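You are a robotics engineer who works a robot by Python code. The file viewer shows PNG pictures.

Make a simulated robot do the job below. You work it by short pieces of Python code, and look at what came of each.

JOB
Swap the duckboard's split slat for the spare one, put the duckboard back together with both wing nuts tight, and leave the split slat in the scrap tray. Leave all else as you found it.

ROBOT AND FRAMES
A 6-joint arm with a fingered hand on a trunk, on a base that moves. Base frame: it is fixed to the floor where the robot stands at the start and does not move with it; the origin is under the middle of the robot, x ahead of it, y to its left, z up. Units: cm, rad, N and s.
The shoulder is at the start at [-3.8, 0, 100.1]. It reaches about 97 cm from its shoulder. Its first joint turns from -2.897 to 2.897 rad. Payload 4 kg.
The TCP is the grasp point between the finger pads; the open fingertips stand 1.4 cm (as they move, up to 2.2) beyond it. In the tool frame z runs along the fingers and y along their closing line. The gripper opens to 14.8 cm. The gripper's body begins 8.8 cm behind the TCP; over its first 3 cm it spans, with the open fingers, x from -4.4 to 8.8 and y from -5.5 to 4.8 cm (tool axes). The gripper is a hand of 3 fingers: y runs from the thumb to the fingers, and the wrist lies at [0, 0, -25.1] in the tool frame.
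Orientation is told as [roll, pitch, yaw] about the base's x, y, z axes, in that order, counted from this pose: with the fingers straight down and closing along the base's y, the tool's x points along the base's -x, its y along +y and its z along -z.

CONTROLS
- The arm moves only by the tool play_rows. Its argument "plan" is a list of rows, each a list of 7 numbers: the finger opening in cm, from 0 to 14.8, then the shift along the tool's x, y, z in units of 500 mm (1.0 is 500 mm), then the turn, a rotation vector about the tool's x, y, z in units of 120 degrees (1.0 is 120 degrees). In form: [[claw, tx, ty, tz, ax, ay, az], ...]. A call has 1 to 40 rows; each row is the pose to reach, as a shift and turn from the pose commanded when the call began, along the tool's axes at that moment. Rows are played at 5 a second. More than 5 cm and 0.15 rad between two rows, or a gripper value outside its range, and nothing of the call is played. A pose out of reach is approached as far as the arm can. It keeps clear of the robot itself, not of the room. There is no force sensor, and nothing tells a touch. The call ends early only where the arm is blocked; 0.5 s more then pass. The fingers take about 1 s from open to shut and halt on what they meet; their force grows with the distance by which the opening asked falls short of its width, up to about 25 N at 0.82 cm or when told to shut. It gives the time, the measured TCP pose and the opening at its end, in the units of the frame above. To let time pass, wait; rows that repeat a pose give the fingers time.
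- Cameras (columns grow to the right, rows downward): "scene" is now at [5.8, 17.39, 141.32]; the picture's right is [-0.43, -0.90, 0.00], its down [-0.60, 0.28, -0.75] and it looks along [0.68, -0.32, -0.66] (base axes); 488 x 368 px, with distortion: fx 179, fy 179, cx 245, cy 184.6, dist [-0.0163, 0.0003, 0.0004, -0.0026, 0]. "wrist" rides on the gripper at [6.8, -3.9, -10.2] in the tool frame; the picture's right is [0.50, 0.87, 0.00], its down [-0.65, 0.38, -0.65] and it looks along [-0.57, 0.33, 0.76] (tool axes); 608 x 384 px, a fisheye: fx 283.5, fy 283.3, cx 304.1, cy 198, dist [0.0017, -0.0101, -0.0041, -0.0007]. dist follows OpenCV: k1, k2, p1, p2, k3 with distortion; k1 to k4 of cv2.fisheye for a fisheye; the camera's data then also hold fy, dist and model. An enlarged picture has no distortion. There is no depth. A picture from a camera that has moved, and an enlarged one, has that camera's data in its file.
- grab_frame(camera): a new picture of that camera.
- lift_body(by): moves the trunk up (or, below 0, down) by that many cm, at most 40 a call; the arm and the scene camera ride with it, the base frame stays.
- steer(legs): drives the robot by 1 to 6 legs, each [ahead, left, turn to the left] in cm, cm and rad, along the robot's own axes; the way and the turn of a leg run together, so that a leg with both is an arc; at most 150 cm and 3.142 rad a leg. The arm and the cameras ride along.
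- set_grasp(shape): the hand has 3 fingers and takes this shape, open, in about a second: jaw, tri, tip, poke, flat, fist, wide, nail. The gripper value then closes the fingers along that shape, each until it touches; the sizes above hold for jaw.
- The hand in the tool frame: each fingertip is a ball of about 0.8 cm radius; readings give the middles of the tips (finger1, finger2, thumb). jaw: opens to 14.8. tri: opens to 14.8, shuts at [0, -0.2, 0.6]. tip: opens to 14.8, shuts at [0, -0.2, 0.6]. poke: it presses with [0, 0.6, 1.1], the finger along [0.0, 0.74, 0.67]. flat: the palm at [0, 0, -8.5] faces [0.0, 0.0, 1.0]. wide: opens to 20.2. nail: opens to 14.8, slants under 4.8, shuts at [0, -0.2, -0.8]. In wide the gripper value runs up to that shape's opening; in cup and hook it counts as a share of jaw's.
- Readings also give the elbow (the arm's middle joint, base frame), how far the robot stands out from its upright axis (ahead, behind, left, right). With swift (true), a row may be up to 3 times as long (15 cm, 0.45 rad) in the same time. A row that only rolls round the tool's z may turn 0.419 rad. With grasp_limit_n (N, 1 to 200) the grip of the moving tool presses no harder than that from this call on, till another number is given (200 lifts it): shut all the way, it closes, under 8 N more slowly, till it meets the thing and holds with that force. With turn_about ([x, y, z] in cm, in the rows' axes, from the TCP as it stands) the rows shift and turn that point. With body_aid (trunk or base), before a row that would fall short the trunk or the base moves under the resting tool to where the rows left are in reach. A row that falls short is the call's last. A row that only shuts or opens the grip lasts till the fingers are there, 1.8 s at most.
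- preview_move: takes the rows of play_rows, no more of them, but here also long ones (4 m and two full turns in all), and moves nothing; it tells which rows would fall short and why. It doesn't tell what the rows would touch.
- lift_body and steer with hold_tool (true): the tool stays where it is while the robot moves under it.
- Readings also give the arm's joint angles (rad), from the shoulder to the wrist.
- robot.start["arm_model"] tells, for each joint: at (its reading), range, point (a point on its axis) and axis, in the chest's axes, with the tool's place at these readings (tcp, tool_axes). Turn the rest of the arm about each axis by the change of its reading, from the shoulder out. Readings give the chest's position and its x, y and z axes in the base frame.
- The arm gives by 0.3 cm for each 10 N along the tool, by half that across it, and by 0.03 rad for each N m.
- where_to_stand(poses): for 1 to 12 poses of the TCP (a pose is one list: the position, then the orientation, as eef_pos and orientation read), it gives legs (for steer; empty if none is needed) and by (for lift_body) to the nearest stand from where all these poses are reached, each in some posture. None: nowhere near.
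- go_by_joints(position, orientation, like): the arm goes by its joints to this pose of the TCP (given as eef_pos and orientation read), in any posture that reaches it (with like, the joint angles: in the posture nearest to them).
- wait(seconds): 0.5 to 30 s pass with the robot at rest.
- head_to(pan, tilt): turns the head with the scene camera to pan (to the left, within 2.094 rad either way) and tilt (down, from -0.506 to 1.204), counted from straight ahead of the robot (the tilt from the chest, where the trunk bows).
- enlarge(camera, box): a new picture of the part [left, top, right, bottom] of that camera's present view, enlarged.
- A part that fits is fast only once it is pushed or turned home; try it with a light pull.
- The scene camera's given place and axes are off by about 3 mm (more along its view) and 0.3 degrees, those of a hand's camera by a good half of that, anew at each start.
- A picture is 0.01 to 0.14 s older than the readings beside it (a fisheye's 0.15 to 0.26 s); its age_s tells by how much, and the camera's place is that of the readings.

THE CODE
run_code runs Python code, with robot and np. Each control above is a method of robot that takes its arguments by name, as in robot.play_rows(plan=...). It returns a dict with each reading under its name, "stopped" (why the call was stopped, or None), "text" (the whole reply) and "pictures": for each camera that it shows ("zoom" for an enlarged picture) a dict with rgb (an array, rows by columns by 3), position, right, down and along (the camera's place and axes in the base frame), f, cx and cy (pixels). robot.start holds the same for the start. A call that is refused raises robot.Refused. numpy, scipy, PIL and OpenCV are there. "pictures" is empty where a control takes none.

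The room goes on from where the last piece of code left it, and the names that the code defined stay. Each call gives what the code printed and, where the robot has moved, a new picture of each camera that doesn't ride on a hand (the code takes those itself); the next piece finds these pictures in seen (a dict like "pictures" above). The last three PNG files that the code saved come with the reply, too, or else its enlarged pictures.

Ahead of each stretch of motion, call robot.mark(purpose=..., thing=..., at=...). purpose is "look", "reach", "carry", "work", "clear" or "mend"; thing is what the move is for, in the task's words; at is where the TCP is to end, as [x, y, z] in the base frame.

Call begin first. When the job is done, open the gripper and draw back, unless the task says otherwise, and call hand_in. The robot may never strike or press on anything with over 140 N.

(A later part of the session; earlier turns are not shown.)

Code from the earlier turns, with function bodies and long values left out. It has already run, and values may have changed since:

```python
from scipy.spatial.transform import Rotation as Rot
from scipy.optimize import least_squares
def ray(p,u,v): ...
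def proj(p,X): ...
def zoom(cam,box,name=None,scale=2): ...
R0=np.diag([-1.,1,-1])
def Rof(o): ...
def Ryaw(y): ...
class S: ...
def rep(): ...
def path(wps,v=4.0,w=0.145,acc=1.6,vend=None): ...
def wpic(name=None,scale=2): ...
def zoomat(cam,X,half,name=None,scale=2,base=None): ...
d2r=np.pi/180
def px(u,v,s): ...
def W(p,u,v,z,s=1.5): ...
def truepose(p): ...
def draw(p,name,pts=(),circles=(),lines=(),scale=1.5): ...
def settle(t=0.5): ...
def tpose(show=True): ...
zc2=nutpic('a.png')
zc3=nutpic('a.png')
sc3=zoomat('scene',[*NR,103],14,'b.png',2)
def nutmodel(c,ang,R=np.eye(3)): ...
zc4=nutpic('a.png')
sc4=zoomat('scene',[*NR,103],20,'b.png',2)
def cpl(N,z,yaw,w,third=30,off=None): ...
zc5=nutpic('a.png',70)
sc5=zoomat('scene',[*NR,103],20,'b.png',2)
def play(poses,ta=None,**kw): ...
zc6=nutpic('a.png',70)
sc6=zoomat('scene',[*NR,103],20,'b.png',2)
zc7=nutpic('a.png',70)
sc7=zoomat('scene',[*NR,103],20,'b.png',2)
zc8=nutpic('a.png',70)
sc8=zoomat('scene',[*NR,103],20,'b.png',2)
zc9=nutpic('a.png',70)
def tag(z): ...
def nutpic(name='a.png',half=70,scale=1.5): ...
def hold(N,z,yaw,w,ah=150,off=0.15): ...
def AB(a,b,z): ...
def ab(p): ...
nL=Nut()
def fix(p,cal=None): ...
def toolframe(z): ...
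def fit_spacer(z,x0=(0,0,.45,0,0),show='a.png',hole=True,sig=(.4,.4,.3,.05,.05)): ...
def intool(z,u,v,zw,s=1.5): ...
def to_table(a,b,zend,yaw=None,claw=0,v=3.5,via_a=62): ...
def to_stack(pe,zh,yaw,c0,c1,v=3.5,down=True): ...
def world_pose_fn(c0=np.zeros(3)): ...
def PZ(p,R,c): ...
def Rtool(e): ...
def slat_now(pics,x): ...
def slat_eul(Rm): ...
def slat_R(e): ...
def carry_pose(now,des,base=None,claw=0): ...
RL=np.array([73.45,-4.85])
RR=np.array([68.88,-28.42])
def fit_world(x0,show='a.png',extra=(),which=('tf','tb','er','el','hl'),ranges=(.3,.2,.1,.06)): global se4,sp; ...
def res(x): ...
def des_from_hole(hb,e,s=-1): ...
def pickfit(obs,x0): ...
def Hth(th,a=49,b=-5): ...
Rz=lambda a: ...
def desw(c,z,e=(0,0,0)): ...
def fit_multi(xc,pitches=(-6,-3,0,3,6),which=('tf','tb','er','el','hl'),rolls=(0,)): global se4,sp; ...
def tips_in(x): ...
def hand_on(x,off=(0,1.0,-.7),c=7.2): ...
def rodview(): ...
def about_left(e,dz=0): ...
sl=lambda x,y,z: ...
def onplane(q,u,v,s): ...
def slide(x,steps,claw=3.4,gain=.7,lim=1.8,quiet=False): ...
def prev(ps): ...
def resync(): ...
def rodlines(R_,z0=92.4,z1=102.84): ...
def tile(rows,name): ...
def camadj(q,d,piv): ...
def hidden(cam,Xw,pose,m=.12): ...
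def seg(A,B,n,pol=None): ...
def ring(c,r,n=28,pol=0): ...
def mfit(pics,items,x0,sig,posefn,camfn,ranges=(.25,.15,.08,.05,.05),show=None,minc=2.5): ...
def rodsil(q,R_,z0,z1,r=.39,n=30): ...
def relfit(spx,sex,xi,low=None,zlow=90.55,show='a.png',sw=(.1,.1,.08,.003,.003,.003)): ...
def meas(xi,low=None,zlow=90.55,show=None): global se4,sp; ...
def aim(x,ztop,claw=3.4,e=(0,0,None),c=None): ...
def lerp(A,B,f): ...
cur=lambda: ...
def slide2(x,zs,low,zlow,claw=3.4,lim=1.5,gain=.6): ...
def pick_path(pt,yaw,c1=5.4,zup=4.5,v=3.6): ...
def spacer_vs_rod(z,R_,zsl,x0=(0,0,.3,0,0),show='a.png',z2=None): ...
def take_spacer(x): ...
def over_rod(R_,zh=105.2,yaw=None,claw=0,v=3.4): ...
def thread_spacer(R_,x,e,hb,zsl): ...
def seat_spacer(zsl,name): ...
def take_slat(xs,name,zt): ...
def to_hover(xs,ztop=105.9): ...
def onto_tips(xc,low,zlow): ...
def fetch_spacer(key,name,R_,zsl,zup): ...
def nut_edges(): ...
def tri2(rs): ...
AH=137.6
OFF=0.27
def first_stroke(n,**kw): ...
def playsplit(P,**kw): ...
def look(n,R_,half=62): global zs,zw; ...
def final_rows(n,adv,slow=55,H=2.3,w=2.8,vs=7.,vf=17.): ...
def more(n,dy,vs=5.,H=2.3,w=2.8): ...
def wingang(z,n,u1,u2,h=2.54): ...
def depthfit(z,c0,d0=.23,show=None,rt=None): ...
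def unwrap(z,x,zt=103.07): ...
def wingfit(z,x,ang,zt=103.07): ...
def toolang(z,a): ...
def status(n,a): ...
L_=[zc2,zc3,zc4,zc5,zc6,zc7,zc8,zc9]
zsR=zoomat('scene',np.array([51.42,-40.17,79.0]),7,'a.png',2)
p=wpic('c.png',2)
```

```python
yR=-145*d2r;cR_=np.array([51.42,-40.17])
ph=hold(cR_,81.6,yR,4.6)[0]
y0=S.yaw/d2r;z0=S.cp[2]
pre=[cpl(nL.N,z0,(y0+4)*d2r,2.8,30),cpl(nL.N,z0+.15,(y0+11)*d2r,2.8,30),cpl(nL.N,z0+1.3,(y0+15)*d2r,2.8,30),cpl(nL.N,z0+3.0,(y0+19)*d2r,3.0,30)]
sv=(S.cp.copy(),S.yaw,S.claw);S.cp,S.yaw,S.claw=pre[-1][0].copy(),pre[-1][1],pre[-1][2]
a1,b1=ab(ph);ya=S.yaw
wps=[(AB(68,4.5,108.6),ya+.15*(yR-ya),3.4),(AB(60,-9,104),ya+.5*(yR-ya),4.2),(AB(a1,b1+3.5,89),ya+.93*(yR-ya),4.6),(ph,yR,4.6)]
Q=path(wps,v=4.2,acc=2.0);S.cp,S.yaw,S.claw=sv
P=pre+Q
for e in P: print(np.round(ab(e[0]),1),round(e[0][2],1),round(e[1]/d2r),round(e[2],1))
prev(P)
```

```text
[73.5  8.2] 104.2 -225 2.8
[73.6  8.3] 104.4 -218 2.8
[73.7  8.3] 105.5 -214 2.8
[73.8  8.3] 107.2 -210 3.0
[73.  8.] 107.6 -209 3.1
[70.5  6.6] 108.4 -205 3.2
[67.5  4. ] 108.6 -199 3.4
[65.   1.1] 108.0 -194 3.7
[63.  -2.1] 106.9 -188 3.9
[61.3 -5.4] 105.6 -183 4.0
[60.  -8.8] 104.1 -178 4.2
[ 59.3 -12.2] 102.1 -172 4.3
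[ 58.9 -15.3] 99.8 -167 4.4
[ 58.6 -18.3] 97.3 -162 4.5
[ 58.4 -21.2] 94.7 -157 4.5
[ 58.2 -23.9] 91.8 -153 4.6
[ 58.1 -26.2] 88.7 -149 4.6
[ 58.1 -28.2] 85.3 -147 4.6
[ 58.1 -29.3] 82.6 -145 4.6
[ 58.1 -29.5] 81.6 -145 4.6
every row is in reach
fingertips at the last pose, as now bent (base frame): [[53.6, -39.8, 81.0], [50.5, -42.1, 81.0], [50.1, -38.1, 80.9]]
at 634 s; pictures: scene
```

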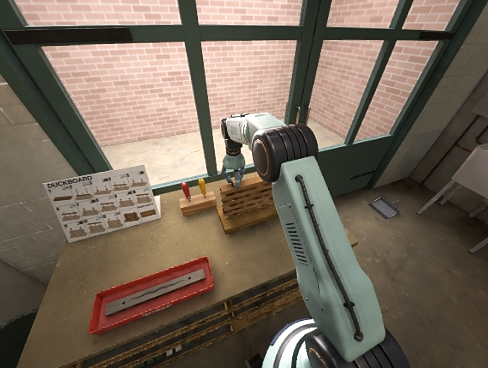

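```python
ph[2]=82.1
sv=(S.cp.copy(),S.yaw,S.claw);S.cp,S.yaw,S.claw=pre[-1][0].copy(),pre[-1][1],pre[-1][2]
wps[-1]=(ph,yR,4.6);Q=path(wps,v=4.2,acc=2.0);S.cp,S.yaw,S.claw=sv
robot.mark(purpose='reach',thing='right wing nut',at=[float(ph[0]),float(ph[1]),79.73])
r=play(pre+Q);rep();settle();tpose();S.a3=None
z=nutpic('a.png',100)
draw(z,'b.png',**nutmodel([51.42,-40.17,78.0],155*d2r))
zs=zoomat('scene',np.r_[RL[:2],103.2],7,'c.png',2)
```

```text
t=638.5 cmd [ 51.483 -40.034  82.1  ] yaw -145.0 | err [-0.063 -0.036  0.14 ] rot [-0.002 -0.004 -0.004] | w 4.56 tips [[2.68, 1.55, 0.67], [-2.64, 1.61, 0.58], [0.06, -3.12, 0.62]] q [0.737, 1.011, 0.0, 1.281, 0.098, 0.777, 0.037]
campose [ 51.576 -39.876  82.28 ] err [0.093 0.158 0.18 ] rot [-0.001 -0.002 -0.003] | read err [-0.063 -0.016  0.15 ]
at 639 s; pictures: scene, a.png, b.png, c.png
```

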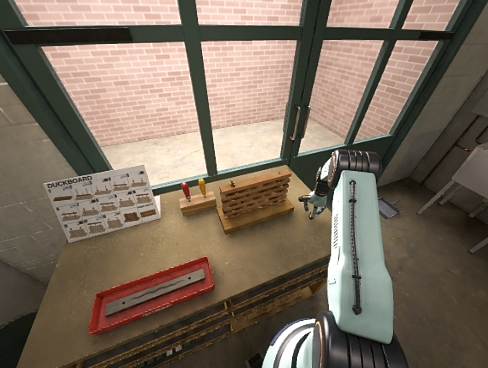

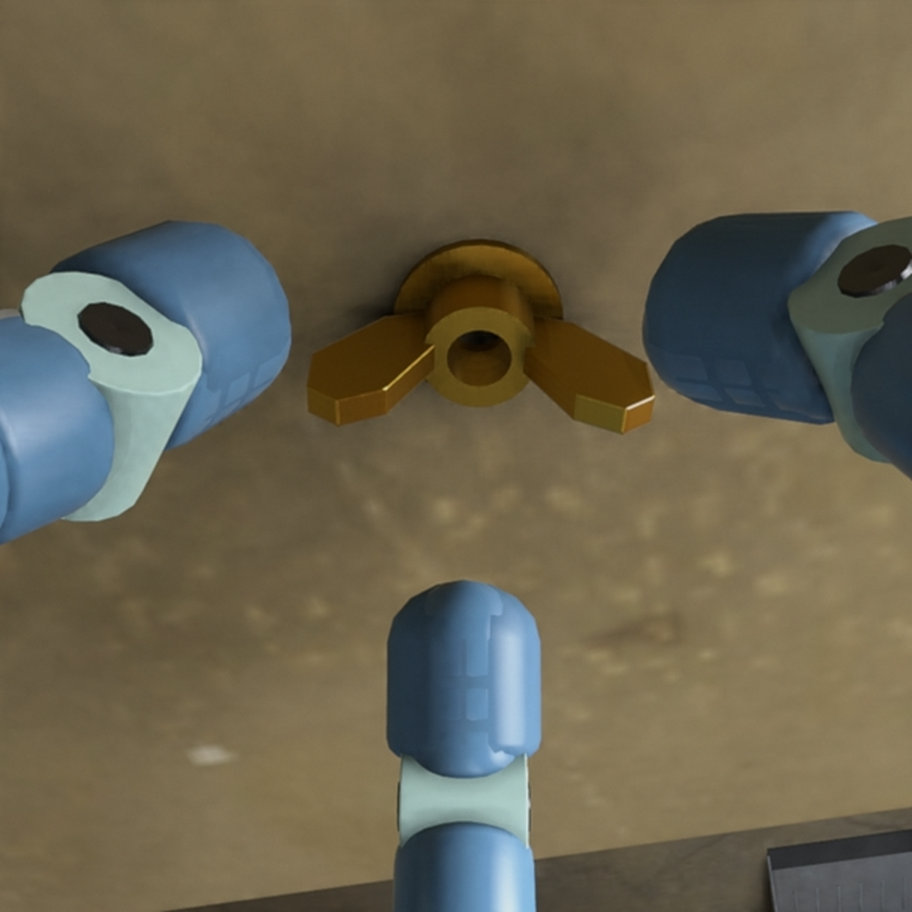

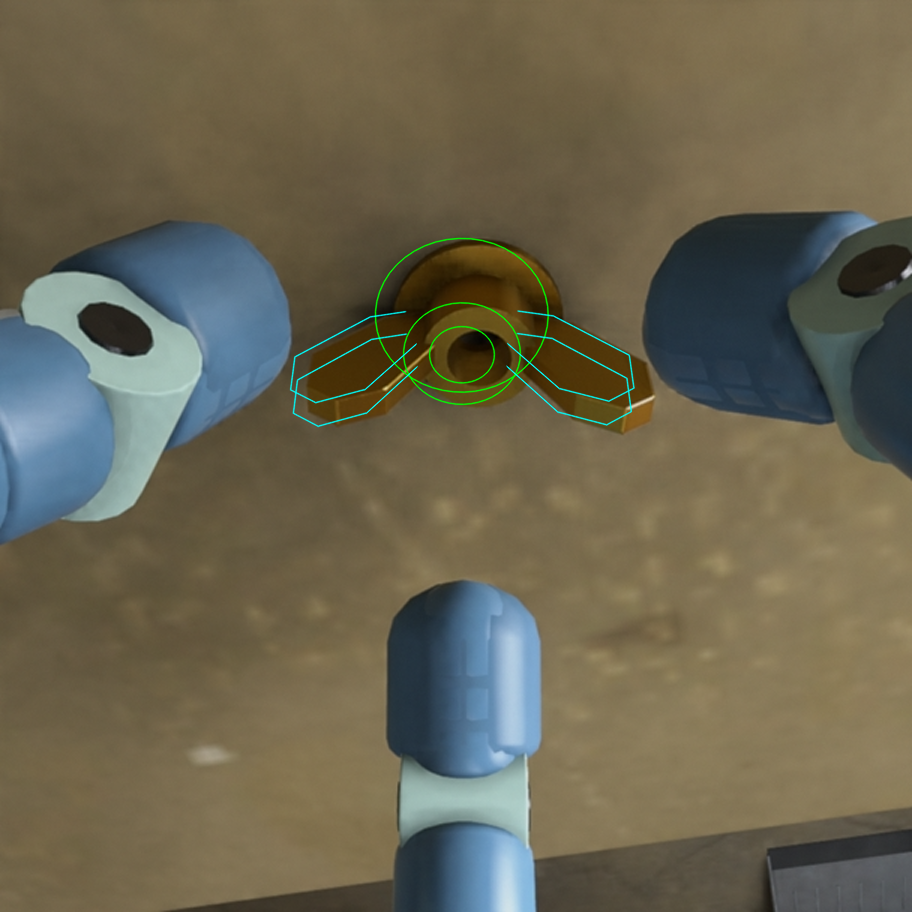

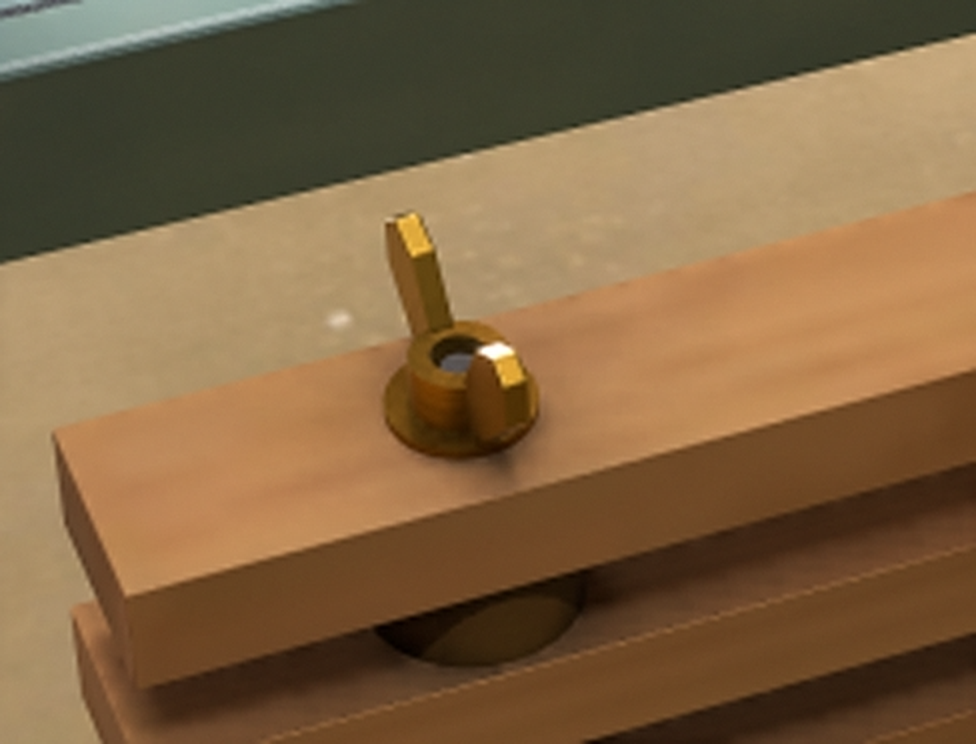

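```python
Xw,Xt=intool(z,479,358,79.16);tp,tR=toolframe(z);print(Xw,Xt,tp)
print(W(z,338,424,80.54),W(z,624,433,80.54))
yR2=-146*d2r
d_=hold(Xw,79.73,yR2,0,146,.2)[0]-tp;pn=S.cp+d_;pn[2]=79.66;print(d_,pn)
p0=S.cp.copy()
P=[(p0+(pn-p0)*np.array([g,g,f]),yR+(yR2-yR)*g,4.6-(4.6-3.6)*f) for f,g in ((.18,.5),(.5,.9),(.8,1),(.96,1),(1,1))]+[(pn,yR2,3.0),(pn,yR2,0)]
r=play(P,grasp_limit_n=4);rep()
settle();rep();tpose()
z=nutpic('a.png',70)
draw(z,'b.png',**nutmodel([Xw[0],Xw[1],78.0],154*d2r))
```

```text
[ 51.61  -40.315  79.16 ] [-0.142  0.336  3.03 ] [ 51.53  -39.955  82.19 ]
[ 49.957 -39.654  80.54 ] [ 53.133 -41.309  80.54 ]
[ 0.155 -0.174 -2.46 ] [ 51.638 -40.208  79.66 ]
t=641.7 cmd [ 51.638 -40.208  79.66 ] yaw -146.0 | err [-0.058  0.188  0.08 ] rot [-0.001 -0.003  0.006] | w 1.12 tips [[1.12, 0.56, 0.55], [-1.35, 0.84, 0.6], [-0.02, -1.32, 0.65]] q [0.735, 1.063, 0.0, 1.251, 0.099, 0.752, 0.045]
t=642.2 cmd [ 51.638 -40.208  79.66 ] yaw -146.0 | err [-0.048  0.188  0.11 ] rot [-0.001 -0.003  0.006] | w 0.94 tips [[1.14, 0.57, 0.6], [-1.37, 0.79, 0.75], [0.0, -1.21, 0.55]] q [0.735, 1.063, 0.0, 1.251, 0.099, 0.752, 0.045]
campose [ 51.577 -40.141  79.823] err [-0.061  0.067  0.163] rot [ 0.    -0.002  0.005] | read err [-0.048  0.188  0.11 ]
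at 642 s; pictures: scene, a.png, b.png
```

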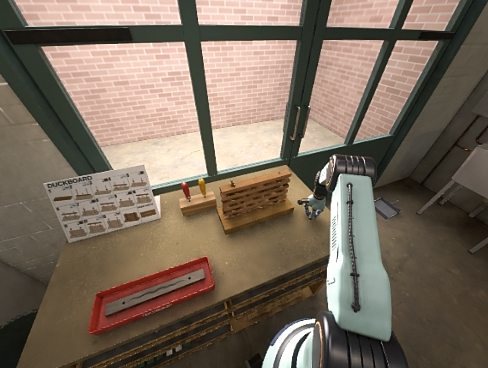

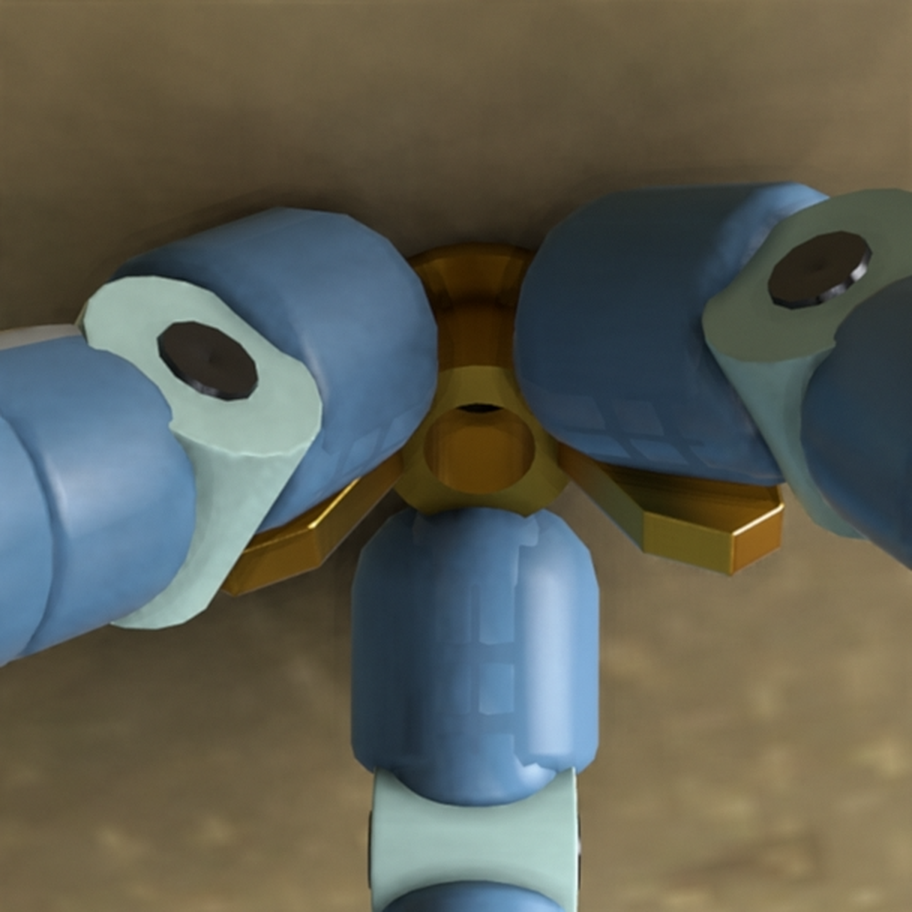

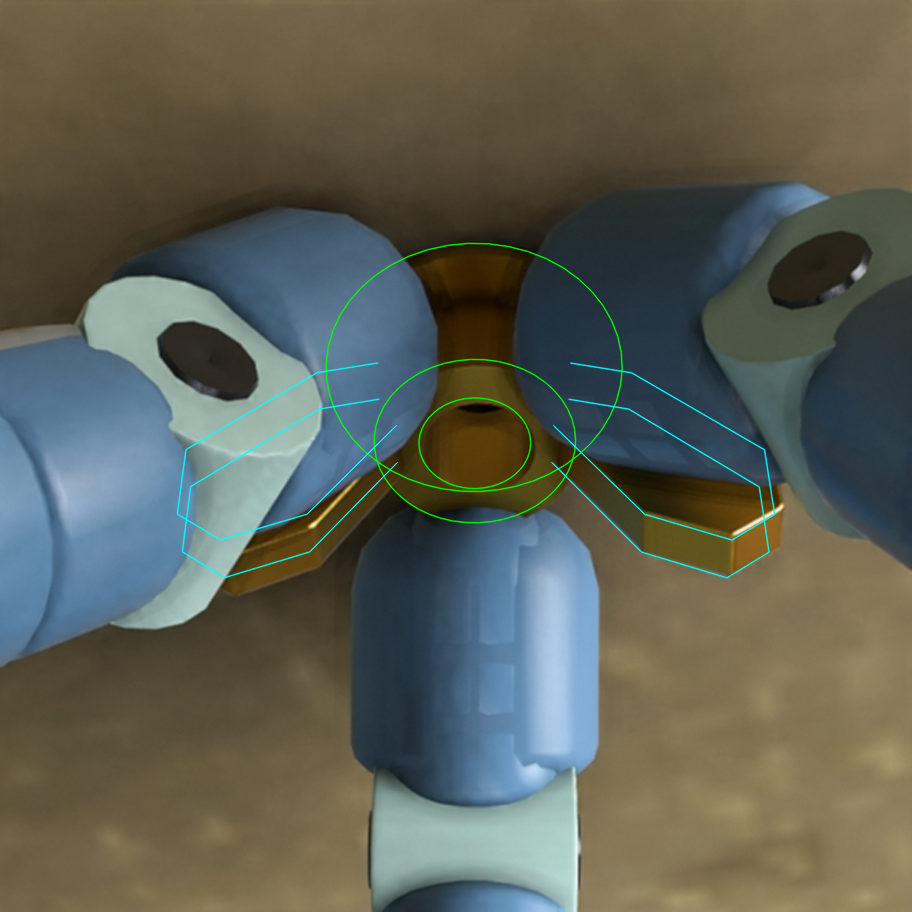

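```python
yE=42*d2r
ph=hold(np.array([68.92,-28.38]),107.15,yE,0,AH,OFF)[0]
P=over_rod(ph,107.15,yE)
for e in P: print(np.round(ab(e[0]),1),round(e[0][2],1),round(e[1]/d2r))
prev(P)
```

```text
[ 58.3 -29.7] 80.4 -146
[ 58.3 -29.7] 82.5 -146
[ 58.3 -29.6] 85.7 -144
[ 58.4 -29.1] 88.0 -136
[ 58.5 -28.6] 89.5 -127
[ 58.6 -28.1] 90.8 -119
[ 58.8 -27.6] 92.0 -111
[ 58.9 -27.1] 93.2 -103
[ 59.  -26.6] 94.2 -95
[ 59.2 -26.1] 95.3 -86
[ 59.3 -25.6] 96.3 -78
[ 59.5 -25. ] 97.3 -70
[ 59.7 -24.5] 98.3 -62
[ 60.  -23.9] 99.3 -53
[ 60.3 -23.3] 100.4 -45
[ 60.7 -22.7] 101.4 -37
[ 61.3 -22.1] 102.4 -29
[ 61.9 -21.4] 103.5 -20
[ 62.6 -20.7] 104.5 -12
[ 63.4 -20. ] 105.4 -4
[ 64.3 -19.2] 106.3 4
[ 65.3 -18.4] 107.1 12
[ 66.5 -17.7] 107.7 21
[ 68.1 -16.8] 108.0 29
[ 70.5 -15.9] 107.9 37
[ 72.4 -15.2] 107.4 41
[ 73.1 -15.1] 107.2 42
every row is in reach
fingertips at the last pose, as now bent (base frame): [[67.5, -28.9, 106.5], [69.3, -27.0, 106.4], [69.6, -29.5, 106.5]]
at 642 s; pictures: scene
```

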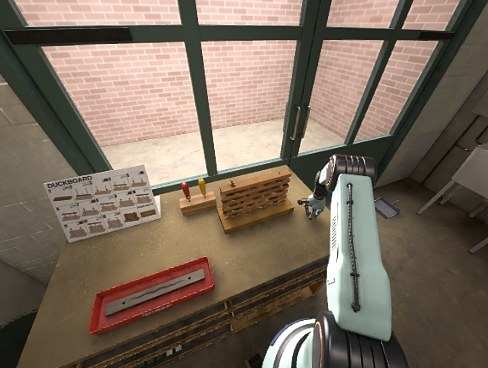

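```python
robot.mark(purpose='carry',thing='right wing nut',at=[float(ph[0]),float(ph[1]),104.0])
r=play(P);rep();settle();rep();tpose()
zw=tag(zoom('wrist',[304-40,170-50,304+40,170+30],'a.png',1.5));zw['cam']='wrist'
zs=zoomat('scene',np.r_[RR[:2],104.6],7,'c.png',3)
```

```text
t=648.1 cmd [ 68.894 -28.649 107.15 ] yaw 42.0 | err [-0.224  0.119  0.02 ] rot [-0.002  0.002  0.002] | w 0.88 tips [[1.2, 0.76, 0.67], [-1.37, 0.79, 0.75], [0.0, -1.21, 0.55]] q [0.445, 0.867, 0.0, 0.763, 0.04, 1.421, -2.876]
t=648.6 cmd [ 68.894 -28.649 107.15 ] yaw 42.0 | err [-0.224  0.119  0.02 ] rot [-0.003  0.    -0.   ] | w 0.88 tips [[1.2, 0.76, 0.67], [-1.37, 0.79, 0.75], [0.0, -1.21, 0.55]] q [0.445, 0.866, 0.0, 0.766, 0.04, 1.419, -2.876]
campose [ 68.803 -28.362 107.172] err [-0.091  0.287  0.022] rot [-0.002  0.     0.001] | read err [-0.224  0.119  0.02 ]
at 649 s; pictures: scene, a.png, c.png
```

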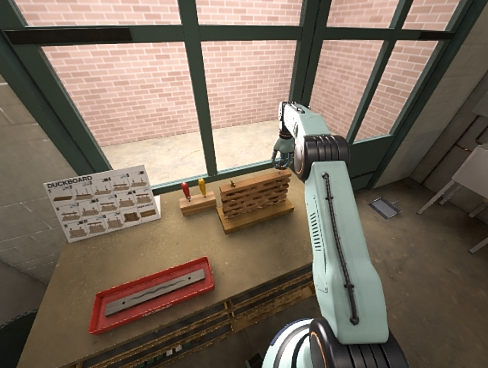

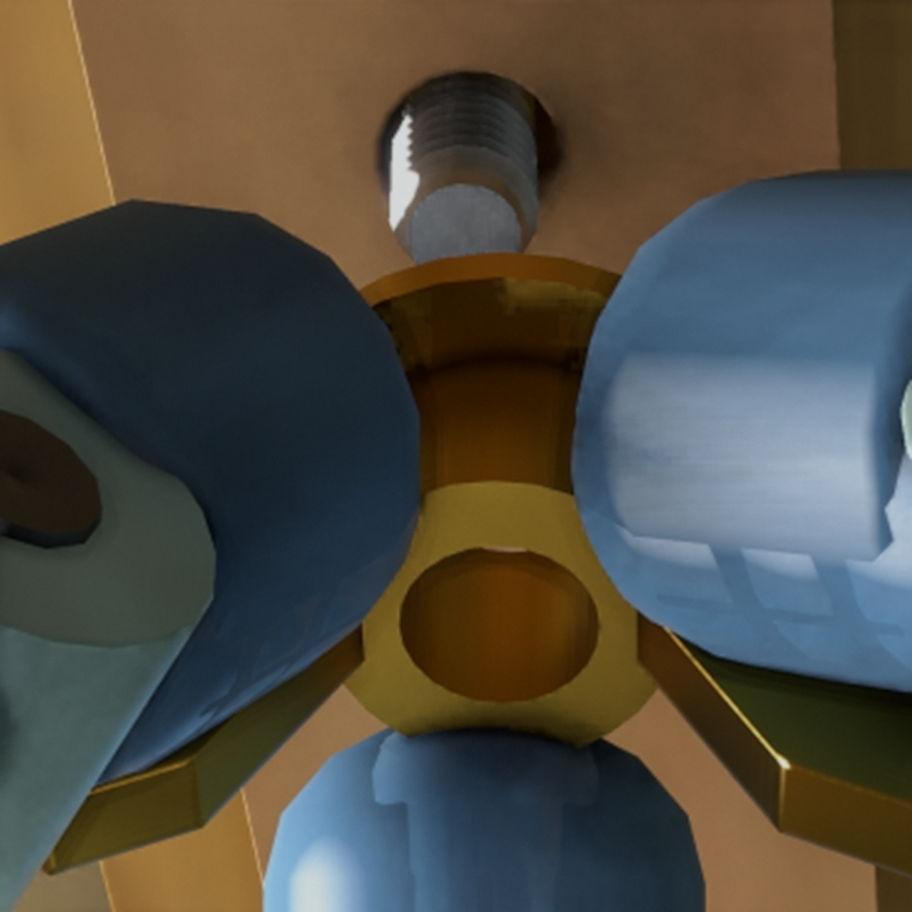

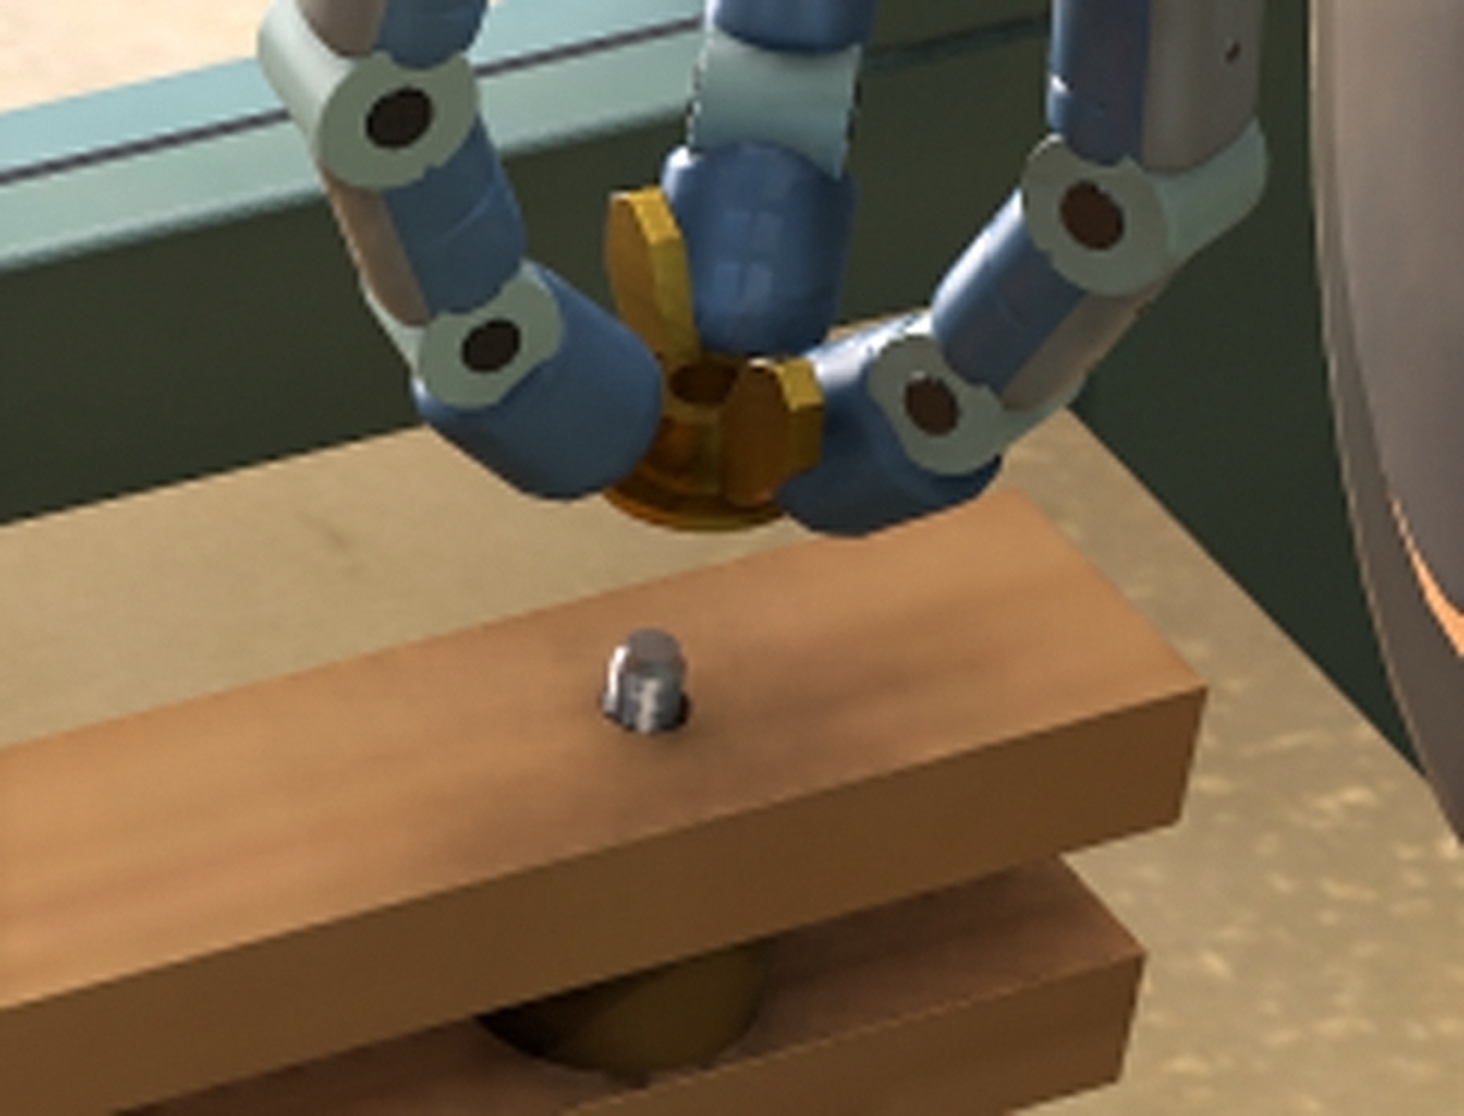

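```python
qw=fix(zw);qs=fix(zs)
Xr,er=tri2([ray(qw,*px(465,234,1.5)),ray(qs,*px(654,648,3))])
Xn,en=tri2([ray(qw,*px(499,624,1.5)),ray(qs,*px(704,383,3))])
print(Xr,er,Xn,en,Xr-Xn)
tp,tR=toolframe(zw);print('tp',tp,'nut in tool',tR.T@(Xn-tp))
print('wrist only',W(zw,465,234,102.81),W(zw,499,624,tp[2]-.62))
m=nutmodel(Xn-[0,0,1.16],(42+119)*d2r)
m['circles']+=[(Xr,.3,[0,0,1.]),(Xn-[0,0,1.16],.43,[0,0,1.]),(Xn-[0,0,1.08],1.2,[0,0,1.])]
draw(zw,'a.png',**m);draw(zs,'b.png',scale=3,**m)
```

```text
[ 68.914 -28.275 102.834] [np.float64(0.07831221788466987), np.float64(0.07831221788467525)] [ 68.776 -28.303 106.447] [np.float64(0.03611836295074706), np.float64(0.03611836295075387)] [ 0.139  0.028 -3.613]
tp [ 68.848 -28.505 107.161] nut in tool [-0.082  0.2    0.714]
wrist only [ 68.989 -28.215 102.81 ] [ 68.789 -28.344 106.541]
at 649 s; pictures: a.png, b.png
```

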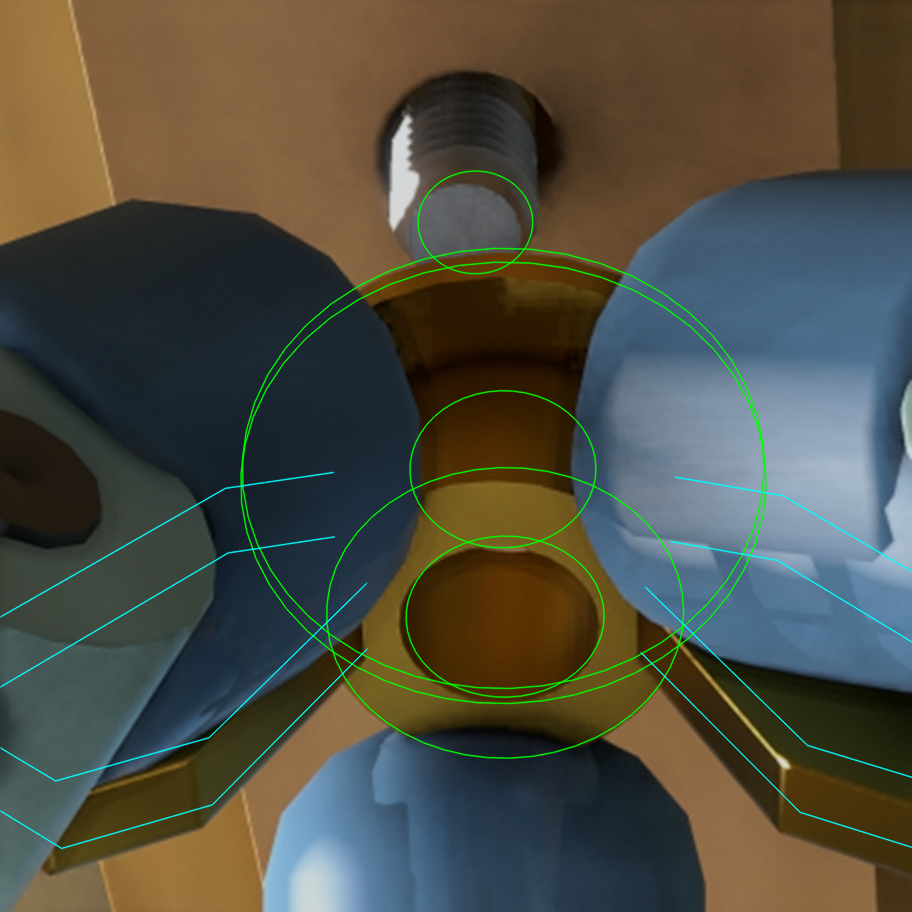

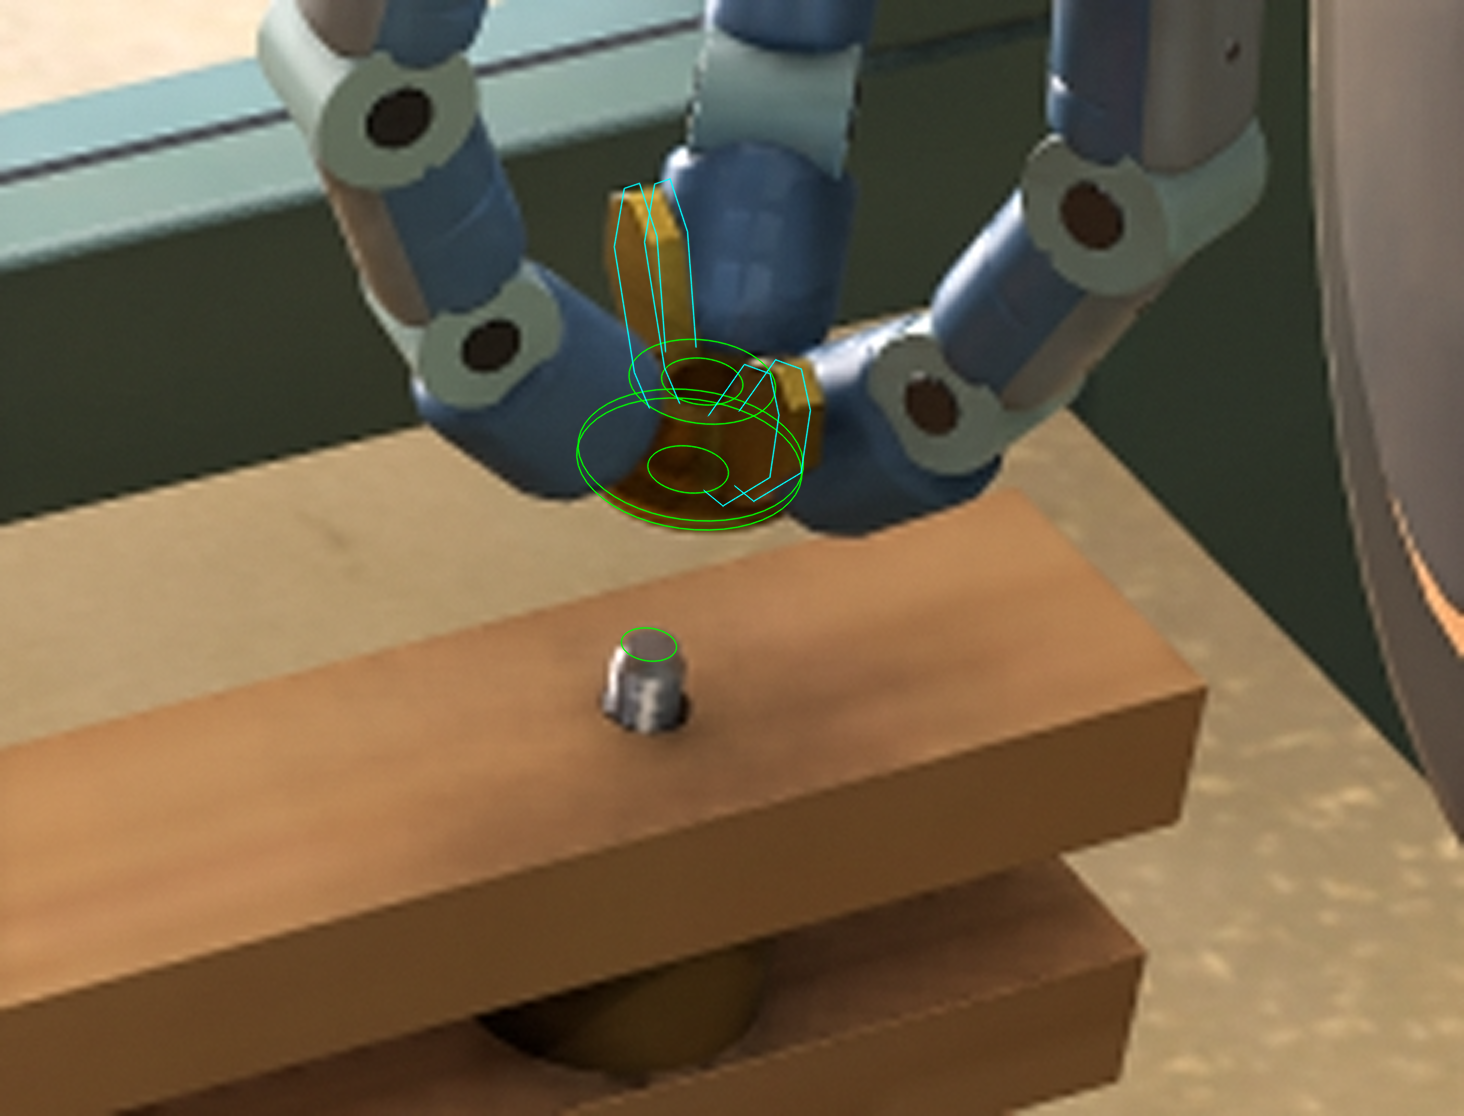

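```python
def nutpts(x):
    R_=Rot.from_rotvec([x[3],x[4],0]).as_matrix()@Rot.from_rotvec([0,0,x[5]]).as_matrix();return lambda L:x[:3]+np.array(L)@R_.T,R_
# local x along the wing that points to image-right, local y toward the camera or away
def fitn(q,obs,x0,qs=None,obs_s=()):
    def res(x):
        f,R_=nutpts(x);r=[(proj(q,f([L]))[0]-np.array(px(*u,1.5)))/1. for L,u in obs]
        r+=[(proj(qs,f([L]))[0]-np.array(px(*u,3)))/3. for L,u in obs_s]
        return np.concatenate(r)
    s_=least_squares(res,x0,x_scale=[.1,.1,.1,.05,.05,.05]);return s_.x,res(s_.x).round(1)
print(qw['right'])
obs=[((0,0,1.16),(499,624)),((1.21,.175,2.25),(783,764)),((1.21,-.175,2.25),(780,830)),((-1.21,.175,2.25),(192,760)),((-1.21,-.175,2.25),(202,827)),((-1.8,-.175,2.54),(50,872)),
 ((.6,.175,1.16),(639,610)),((.6,-.175,1.16),(639,662)),((-.6,.175,1.16),(362,612)),((-.6,-.175,1.16),(363,661))]
obs=obs[:6]+[obs[7],obs[9]]+[((.435,0,1.16),(599,623)),((-.435,0,1.16),(400,622)),((0,.435,1.16),(499,547)),((0,-.435,1.16),(499,702)),((0,1.2,.25),(495,279)),((0,-.435,0.08),(507,552))]
x,rr=fitn(qw,obs,np.r_[68.79,-28.34,105.38,0,0,162*d2r]);print(x[:3],x[3:]/d2r,rr)
f,R_=nutpts(x);print('hub',f([(0,0,1.16)]),'axis',R_[:,2], 'tool axis',tR[:,2])
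m=nutmodel(x[:3],x[5],Rot.from_rotvec([x[3],x[4],0]).as_matrix());draw(zw,'a.png',**m);draw(zs,'b.png',scale=3,**m)
```

```text
[-0.95   0.312 -0.003]
[ 68.758 -28.283 105.243] [ -2.46    3.45  163.791] [-0.7  1.8  1.1  0.5  1.  -1.5  0.4  1.5 -1.  -1.6  0.8 -0.2 -2.4 -2.8  0.4 -2.5 -0.9  2.6 -0.8  3.  -2.5  0.5  1.1  0.1  2.2 -1.6  1.3  0.3]
hub [[ 68.827 -28.234 106.4  ]] axis [0.06  0.043 0.997] tool axis [-0.    -0.002 -1.   ]
at 649 s; pictures: a.png, b.png
```

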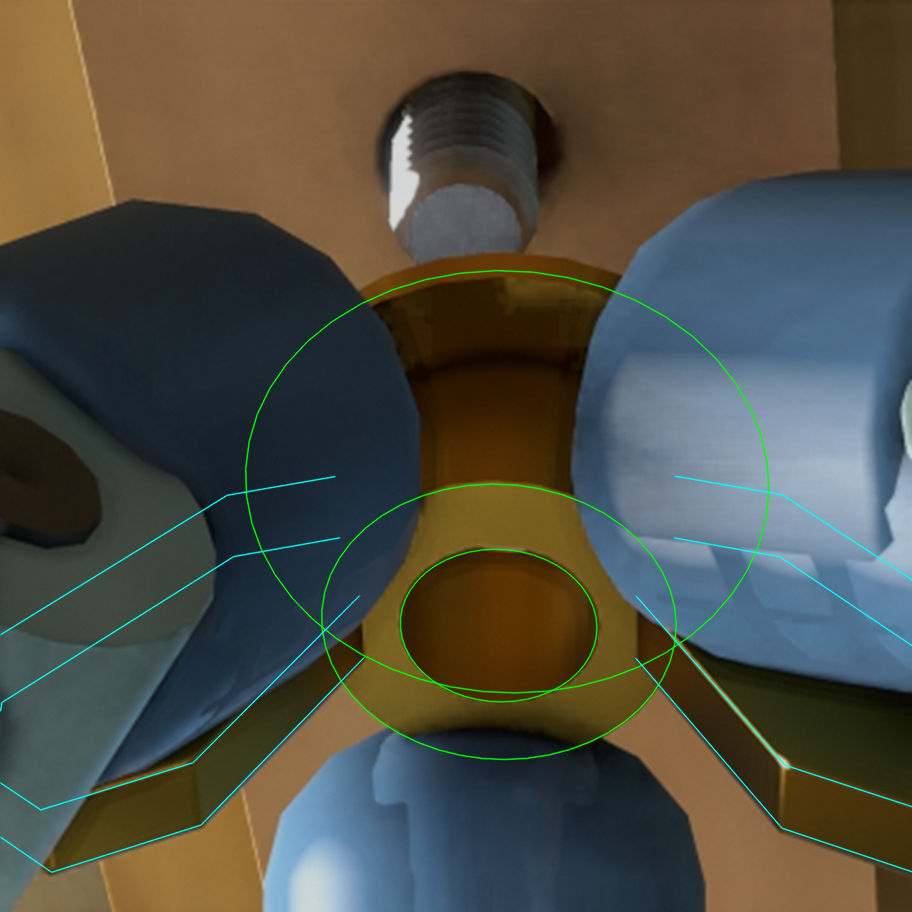

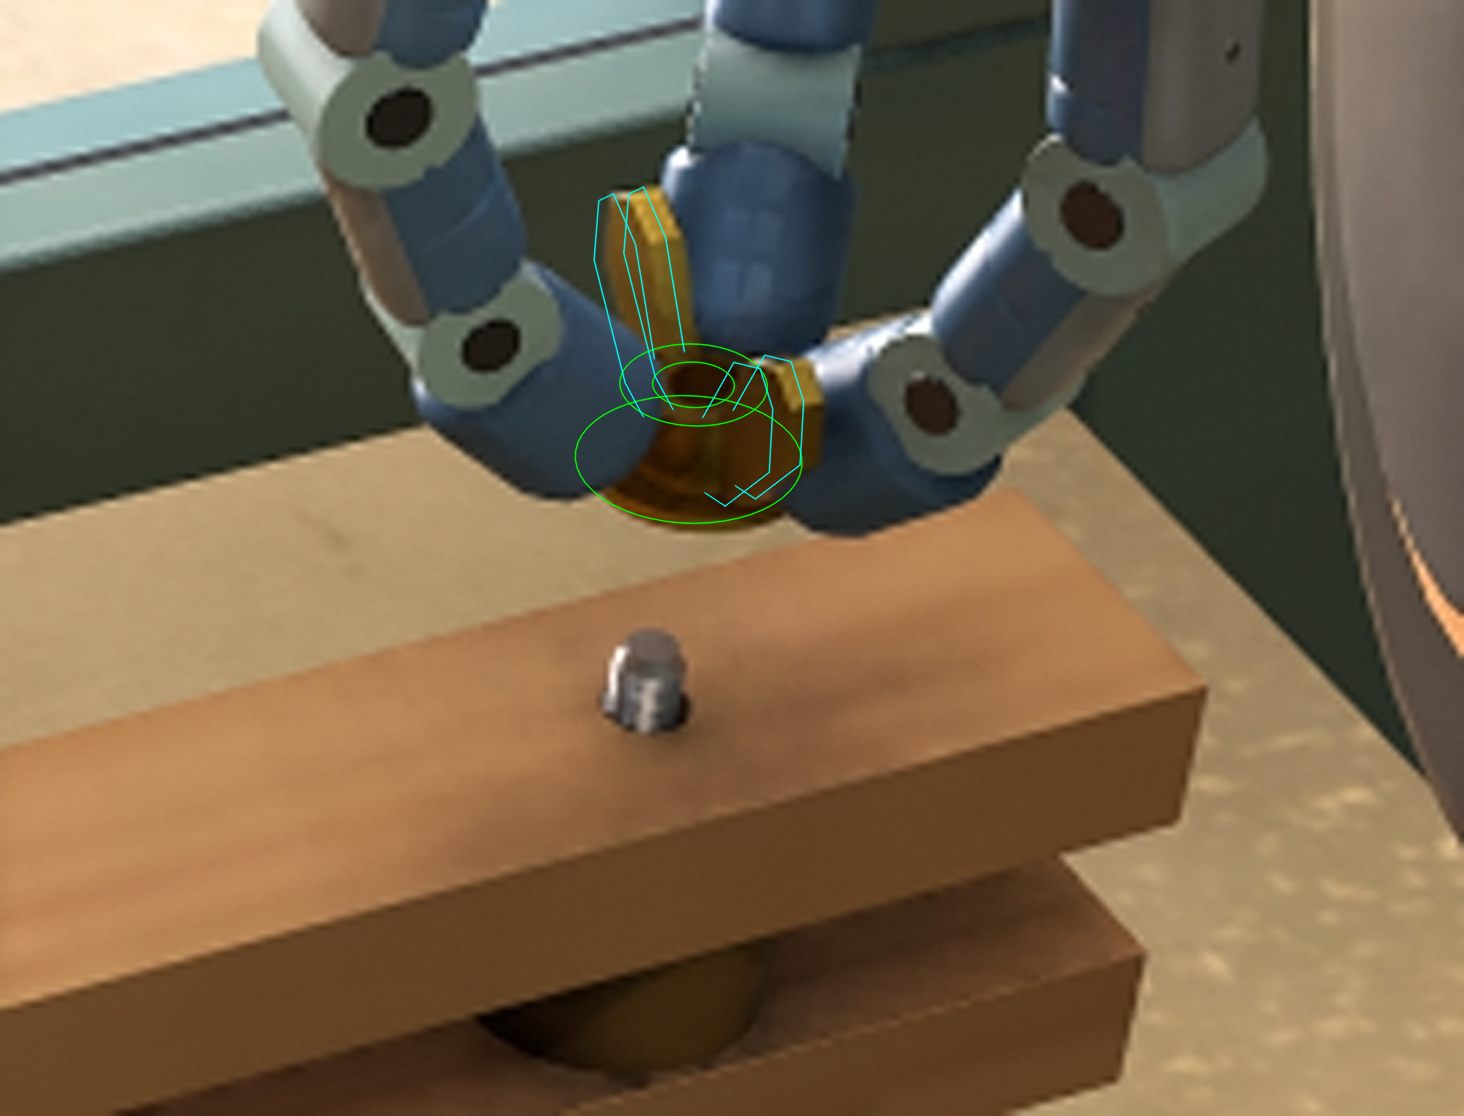

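```python
Ls=[o[0] for o in obs]
oL=list(zip(Ls,[(489,653),(792,781),(785,848),(193,797),(202,865),(51,907),(629,685),(351,691),(590,652),(389,652),(489,574),(489,733),(485,305),(487,584)]))
xL,rr=fitn(qw,oL,np.r_[68.79,-28.34,105.38,0,0,162*d2r]);print('left hover',xL[:3],xL[3:]/d2r,rr,tR.T@(nutpts(xL)[0]([(0,0,1.16)])[0]-tp))
print('right',tR.T@(nutpts(x)[0]([(0,0,1.16)])[0]-tp))
# nut standing on the bench in the fingers
qz=fix(z);oT=[(Ls[0],(479,448)),(Ls[1],(644,514)),(Ls[2],(644,551)),(Ls[3],(314,528)),(Ls[4],(321,566)),(Ls[5],(237,595)),((1.8,.175,2.54),(733,535)),((1.8,-.175,2.54),(731,574)),(Ls[8],(534,447)),(Ls[9],(424,448)),(Ls[10],(479,403)),(Ls[11],(479,493)),(Ls[12],(477,255)),(Ls[13],(479,412))]
xT,rr=fitn(qz,oT,np.r_[51.6,-40.3,78,0,0,-26*d2r]);tpz,tRz=toolframe(z)
print('bench',xT[:3],xT[3:]/d2r,rr,'axis in tool',tRz.T@nutpts(xT)[1][:,2],tRz.T@(nutpts(xT)[0]([(0,0,1.16)])[0]-tpz))
print('axis in tool: left',tR.T@nutpts(xL)[1][:,2],'right',tR.T@nutpts(x)[1][:,2])
```

```text
left hover [ 68.873 -28.254 105.4  ] [ -2.061   0.116 162.965] [ 0.2  1.3 -0.2  1.7  1.5 -0.2  0.6 -1.2 -1.1 -3.9  0.3  2.  -1.4 -0.9  1.3 -1.3 -0.3  0.7  0.1  3.3 -0.7  0.4  1.1 -0.7 -1.6 -1.1  0.2 -0.1] [-0.217  0.201  0.601]
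right [-0.167  0.217  0.761]
bench [ 51.584 -40.449  77.853] [  1.255  -0.309 -23.237] [ 0.2  0.6  1.7  0.4  0.9 -0.1  0.7 -0.2 -0.8 -1.6  0.4 -1.5 -0.2  1.5 -0.7 -0.1  0.6 -0.2 -0.1  2.1 -1.3  0.5  1.7 -0.6 -3.6 -0.6  0.5 -0.2] axis in tool [-0.016  0.016 -1.   ] [-0.194  0.231  0.729]
axis in tool: left [-0.024  0.024 -0.999] right [-0.072 -0.01  -0.997]
at 649 s; pictures: none, as the robot has not moved
```

```python
axb=S.cR@np.array([-.056,-.026,-1.]);axb/=np.linalg.norm(axb);tl0=np.cross(axb,[0,0,1.])[:2];print(axb,tl0/d2r)
hubT=np.array([-.14,.205,.70])
hub0=S.cp+S.cR@hubT;hubE=hub0+np.array([.16,.05,-2.93]);print(hub0,hubE)
def hubpose(hub,yaw,tl):
    Rm=Rof([tl[0],tl[1],0])@R0.T@Ryaw(yaw);return (hub-Rm@hubT,yaw,0,tuple(tl))
yE2=41*d2r
P=[]
for i,dz in enumerate([2.65,2.0,1.3,.8,.45,.2,.05,0]):
    g=min(1,(i+1)/3);P.append(hubpose(np.r_[hub0[:2]+g*(hubE-hub0)[:2],hubE[2]+dz],yE+(yE2-yE)*g,tl0*g))
prev(P)
r=play(P);rep();settle();tpose()
zw=nutpic('a.png',45)
zs=zoomat('scene',np.r_[RR[:2],103.2],7,'c.png',2)
```

```text
[0.059 0.018 0.998] [ 1.038 -3.375]
[ 68.861 -28.403 106.45 ] [ 69.021 -28.353 103.52 ]
every row is in reach
fingertips at the last pose, as now bent (base frame): [[67.6, -28.8, 103.4], [69.5, -27.0, 103.6], [69.7, -29.4, 103.6]]
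t=650.7 cmd [ 69.008 -28.612 104.216] yaw 41.0 | err [-0.108  0.102  0.014] rot [ 0.    -0.001  0.004] | w 0.9 tips [[1.25, 0.72, 0.6], [-1.38, 0.91, 0.65], [0.0, -1.21, 0.55]] q [0.463, 0.841, 0.0, 0.901, 0.098, 1.272, -2.897]
campose [ 68.86  -28.389 104.234] err [-0.148  0.223  0.018] rot [ 0.002 -0.001  0.004] | read err [-0.098  0.092 -0.016]
at 651 s; pictures: scene, a.png, c.png
```

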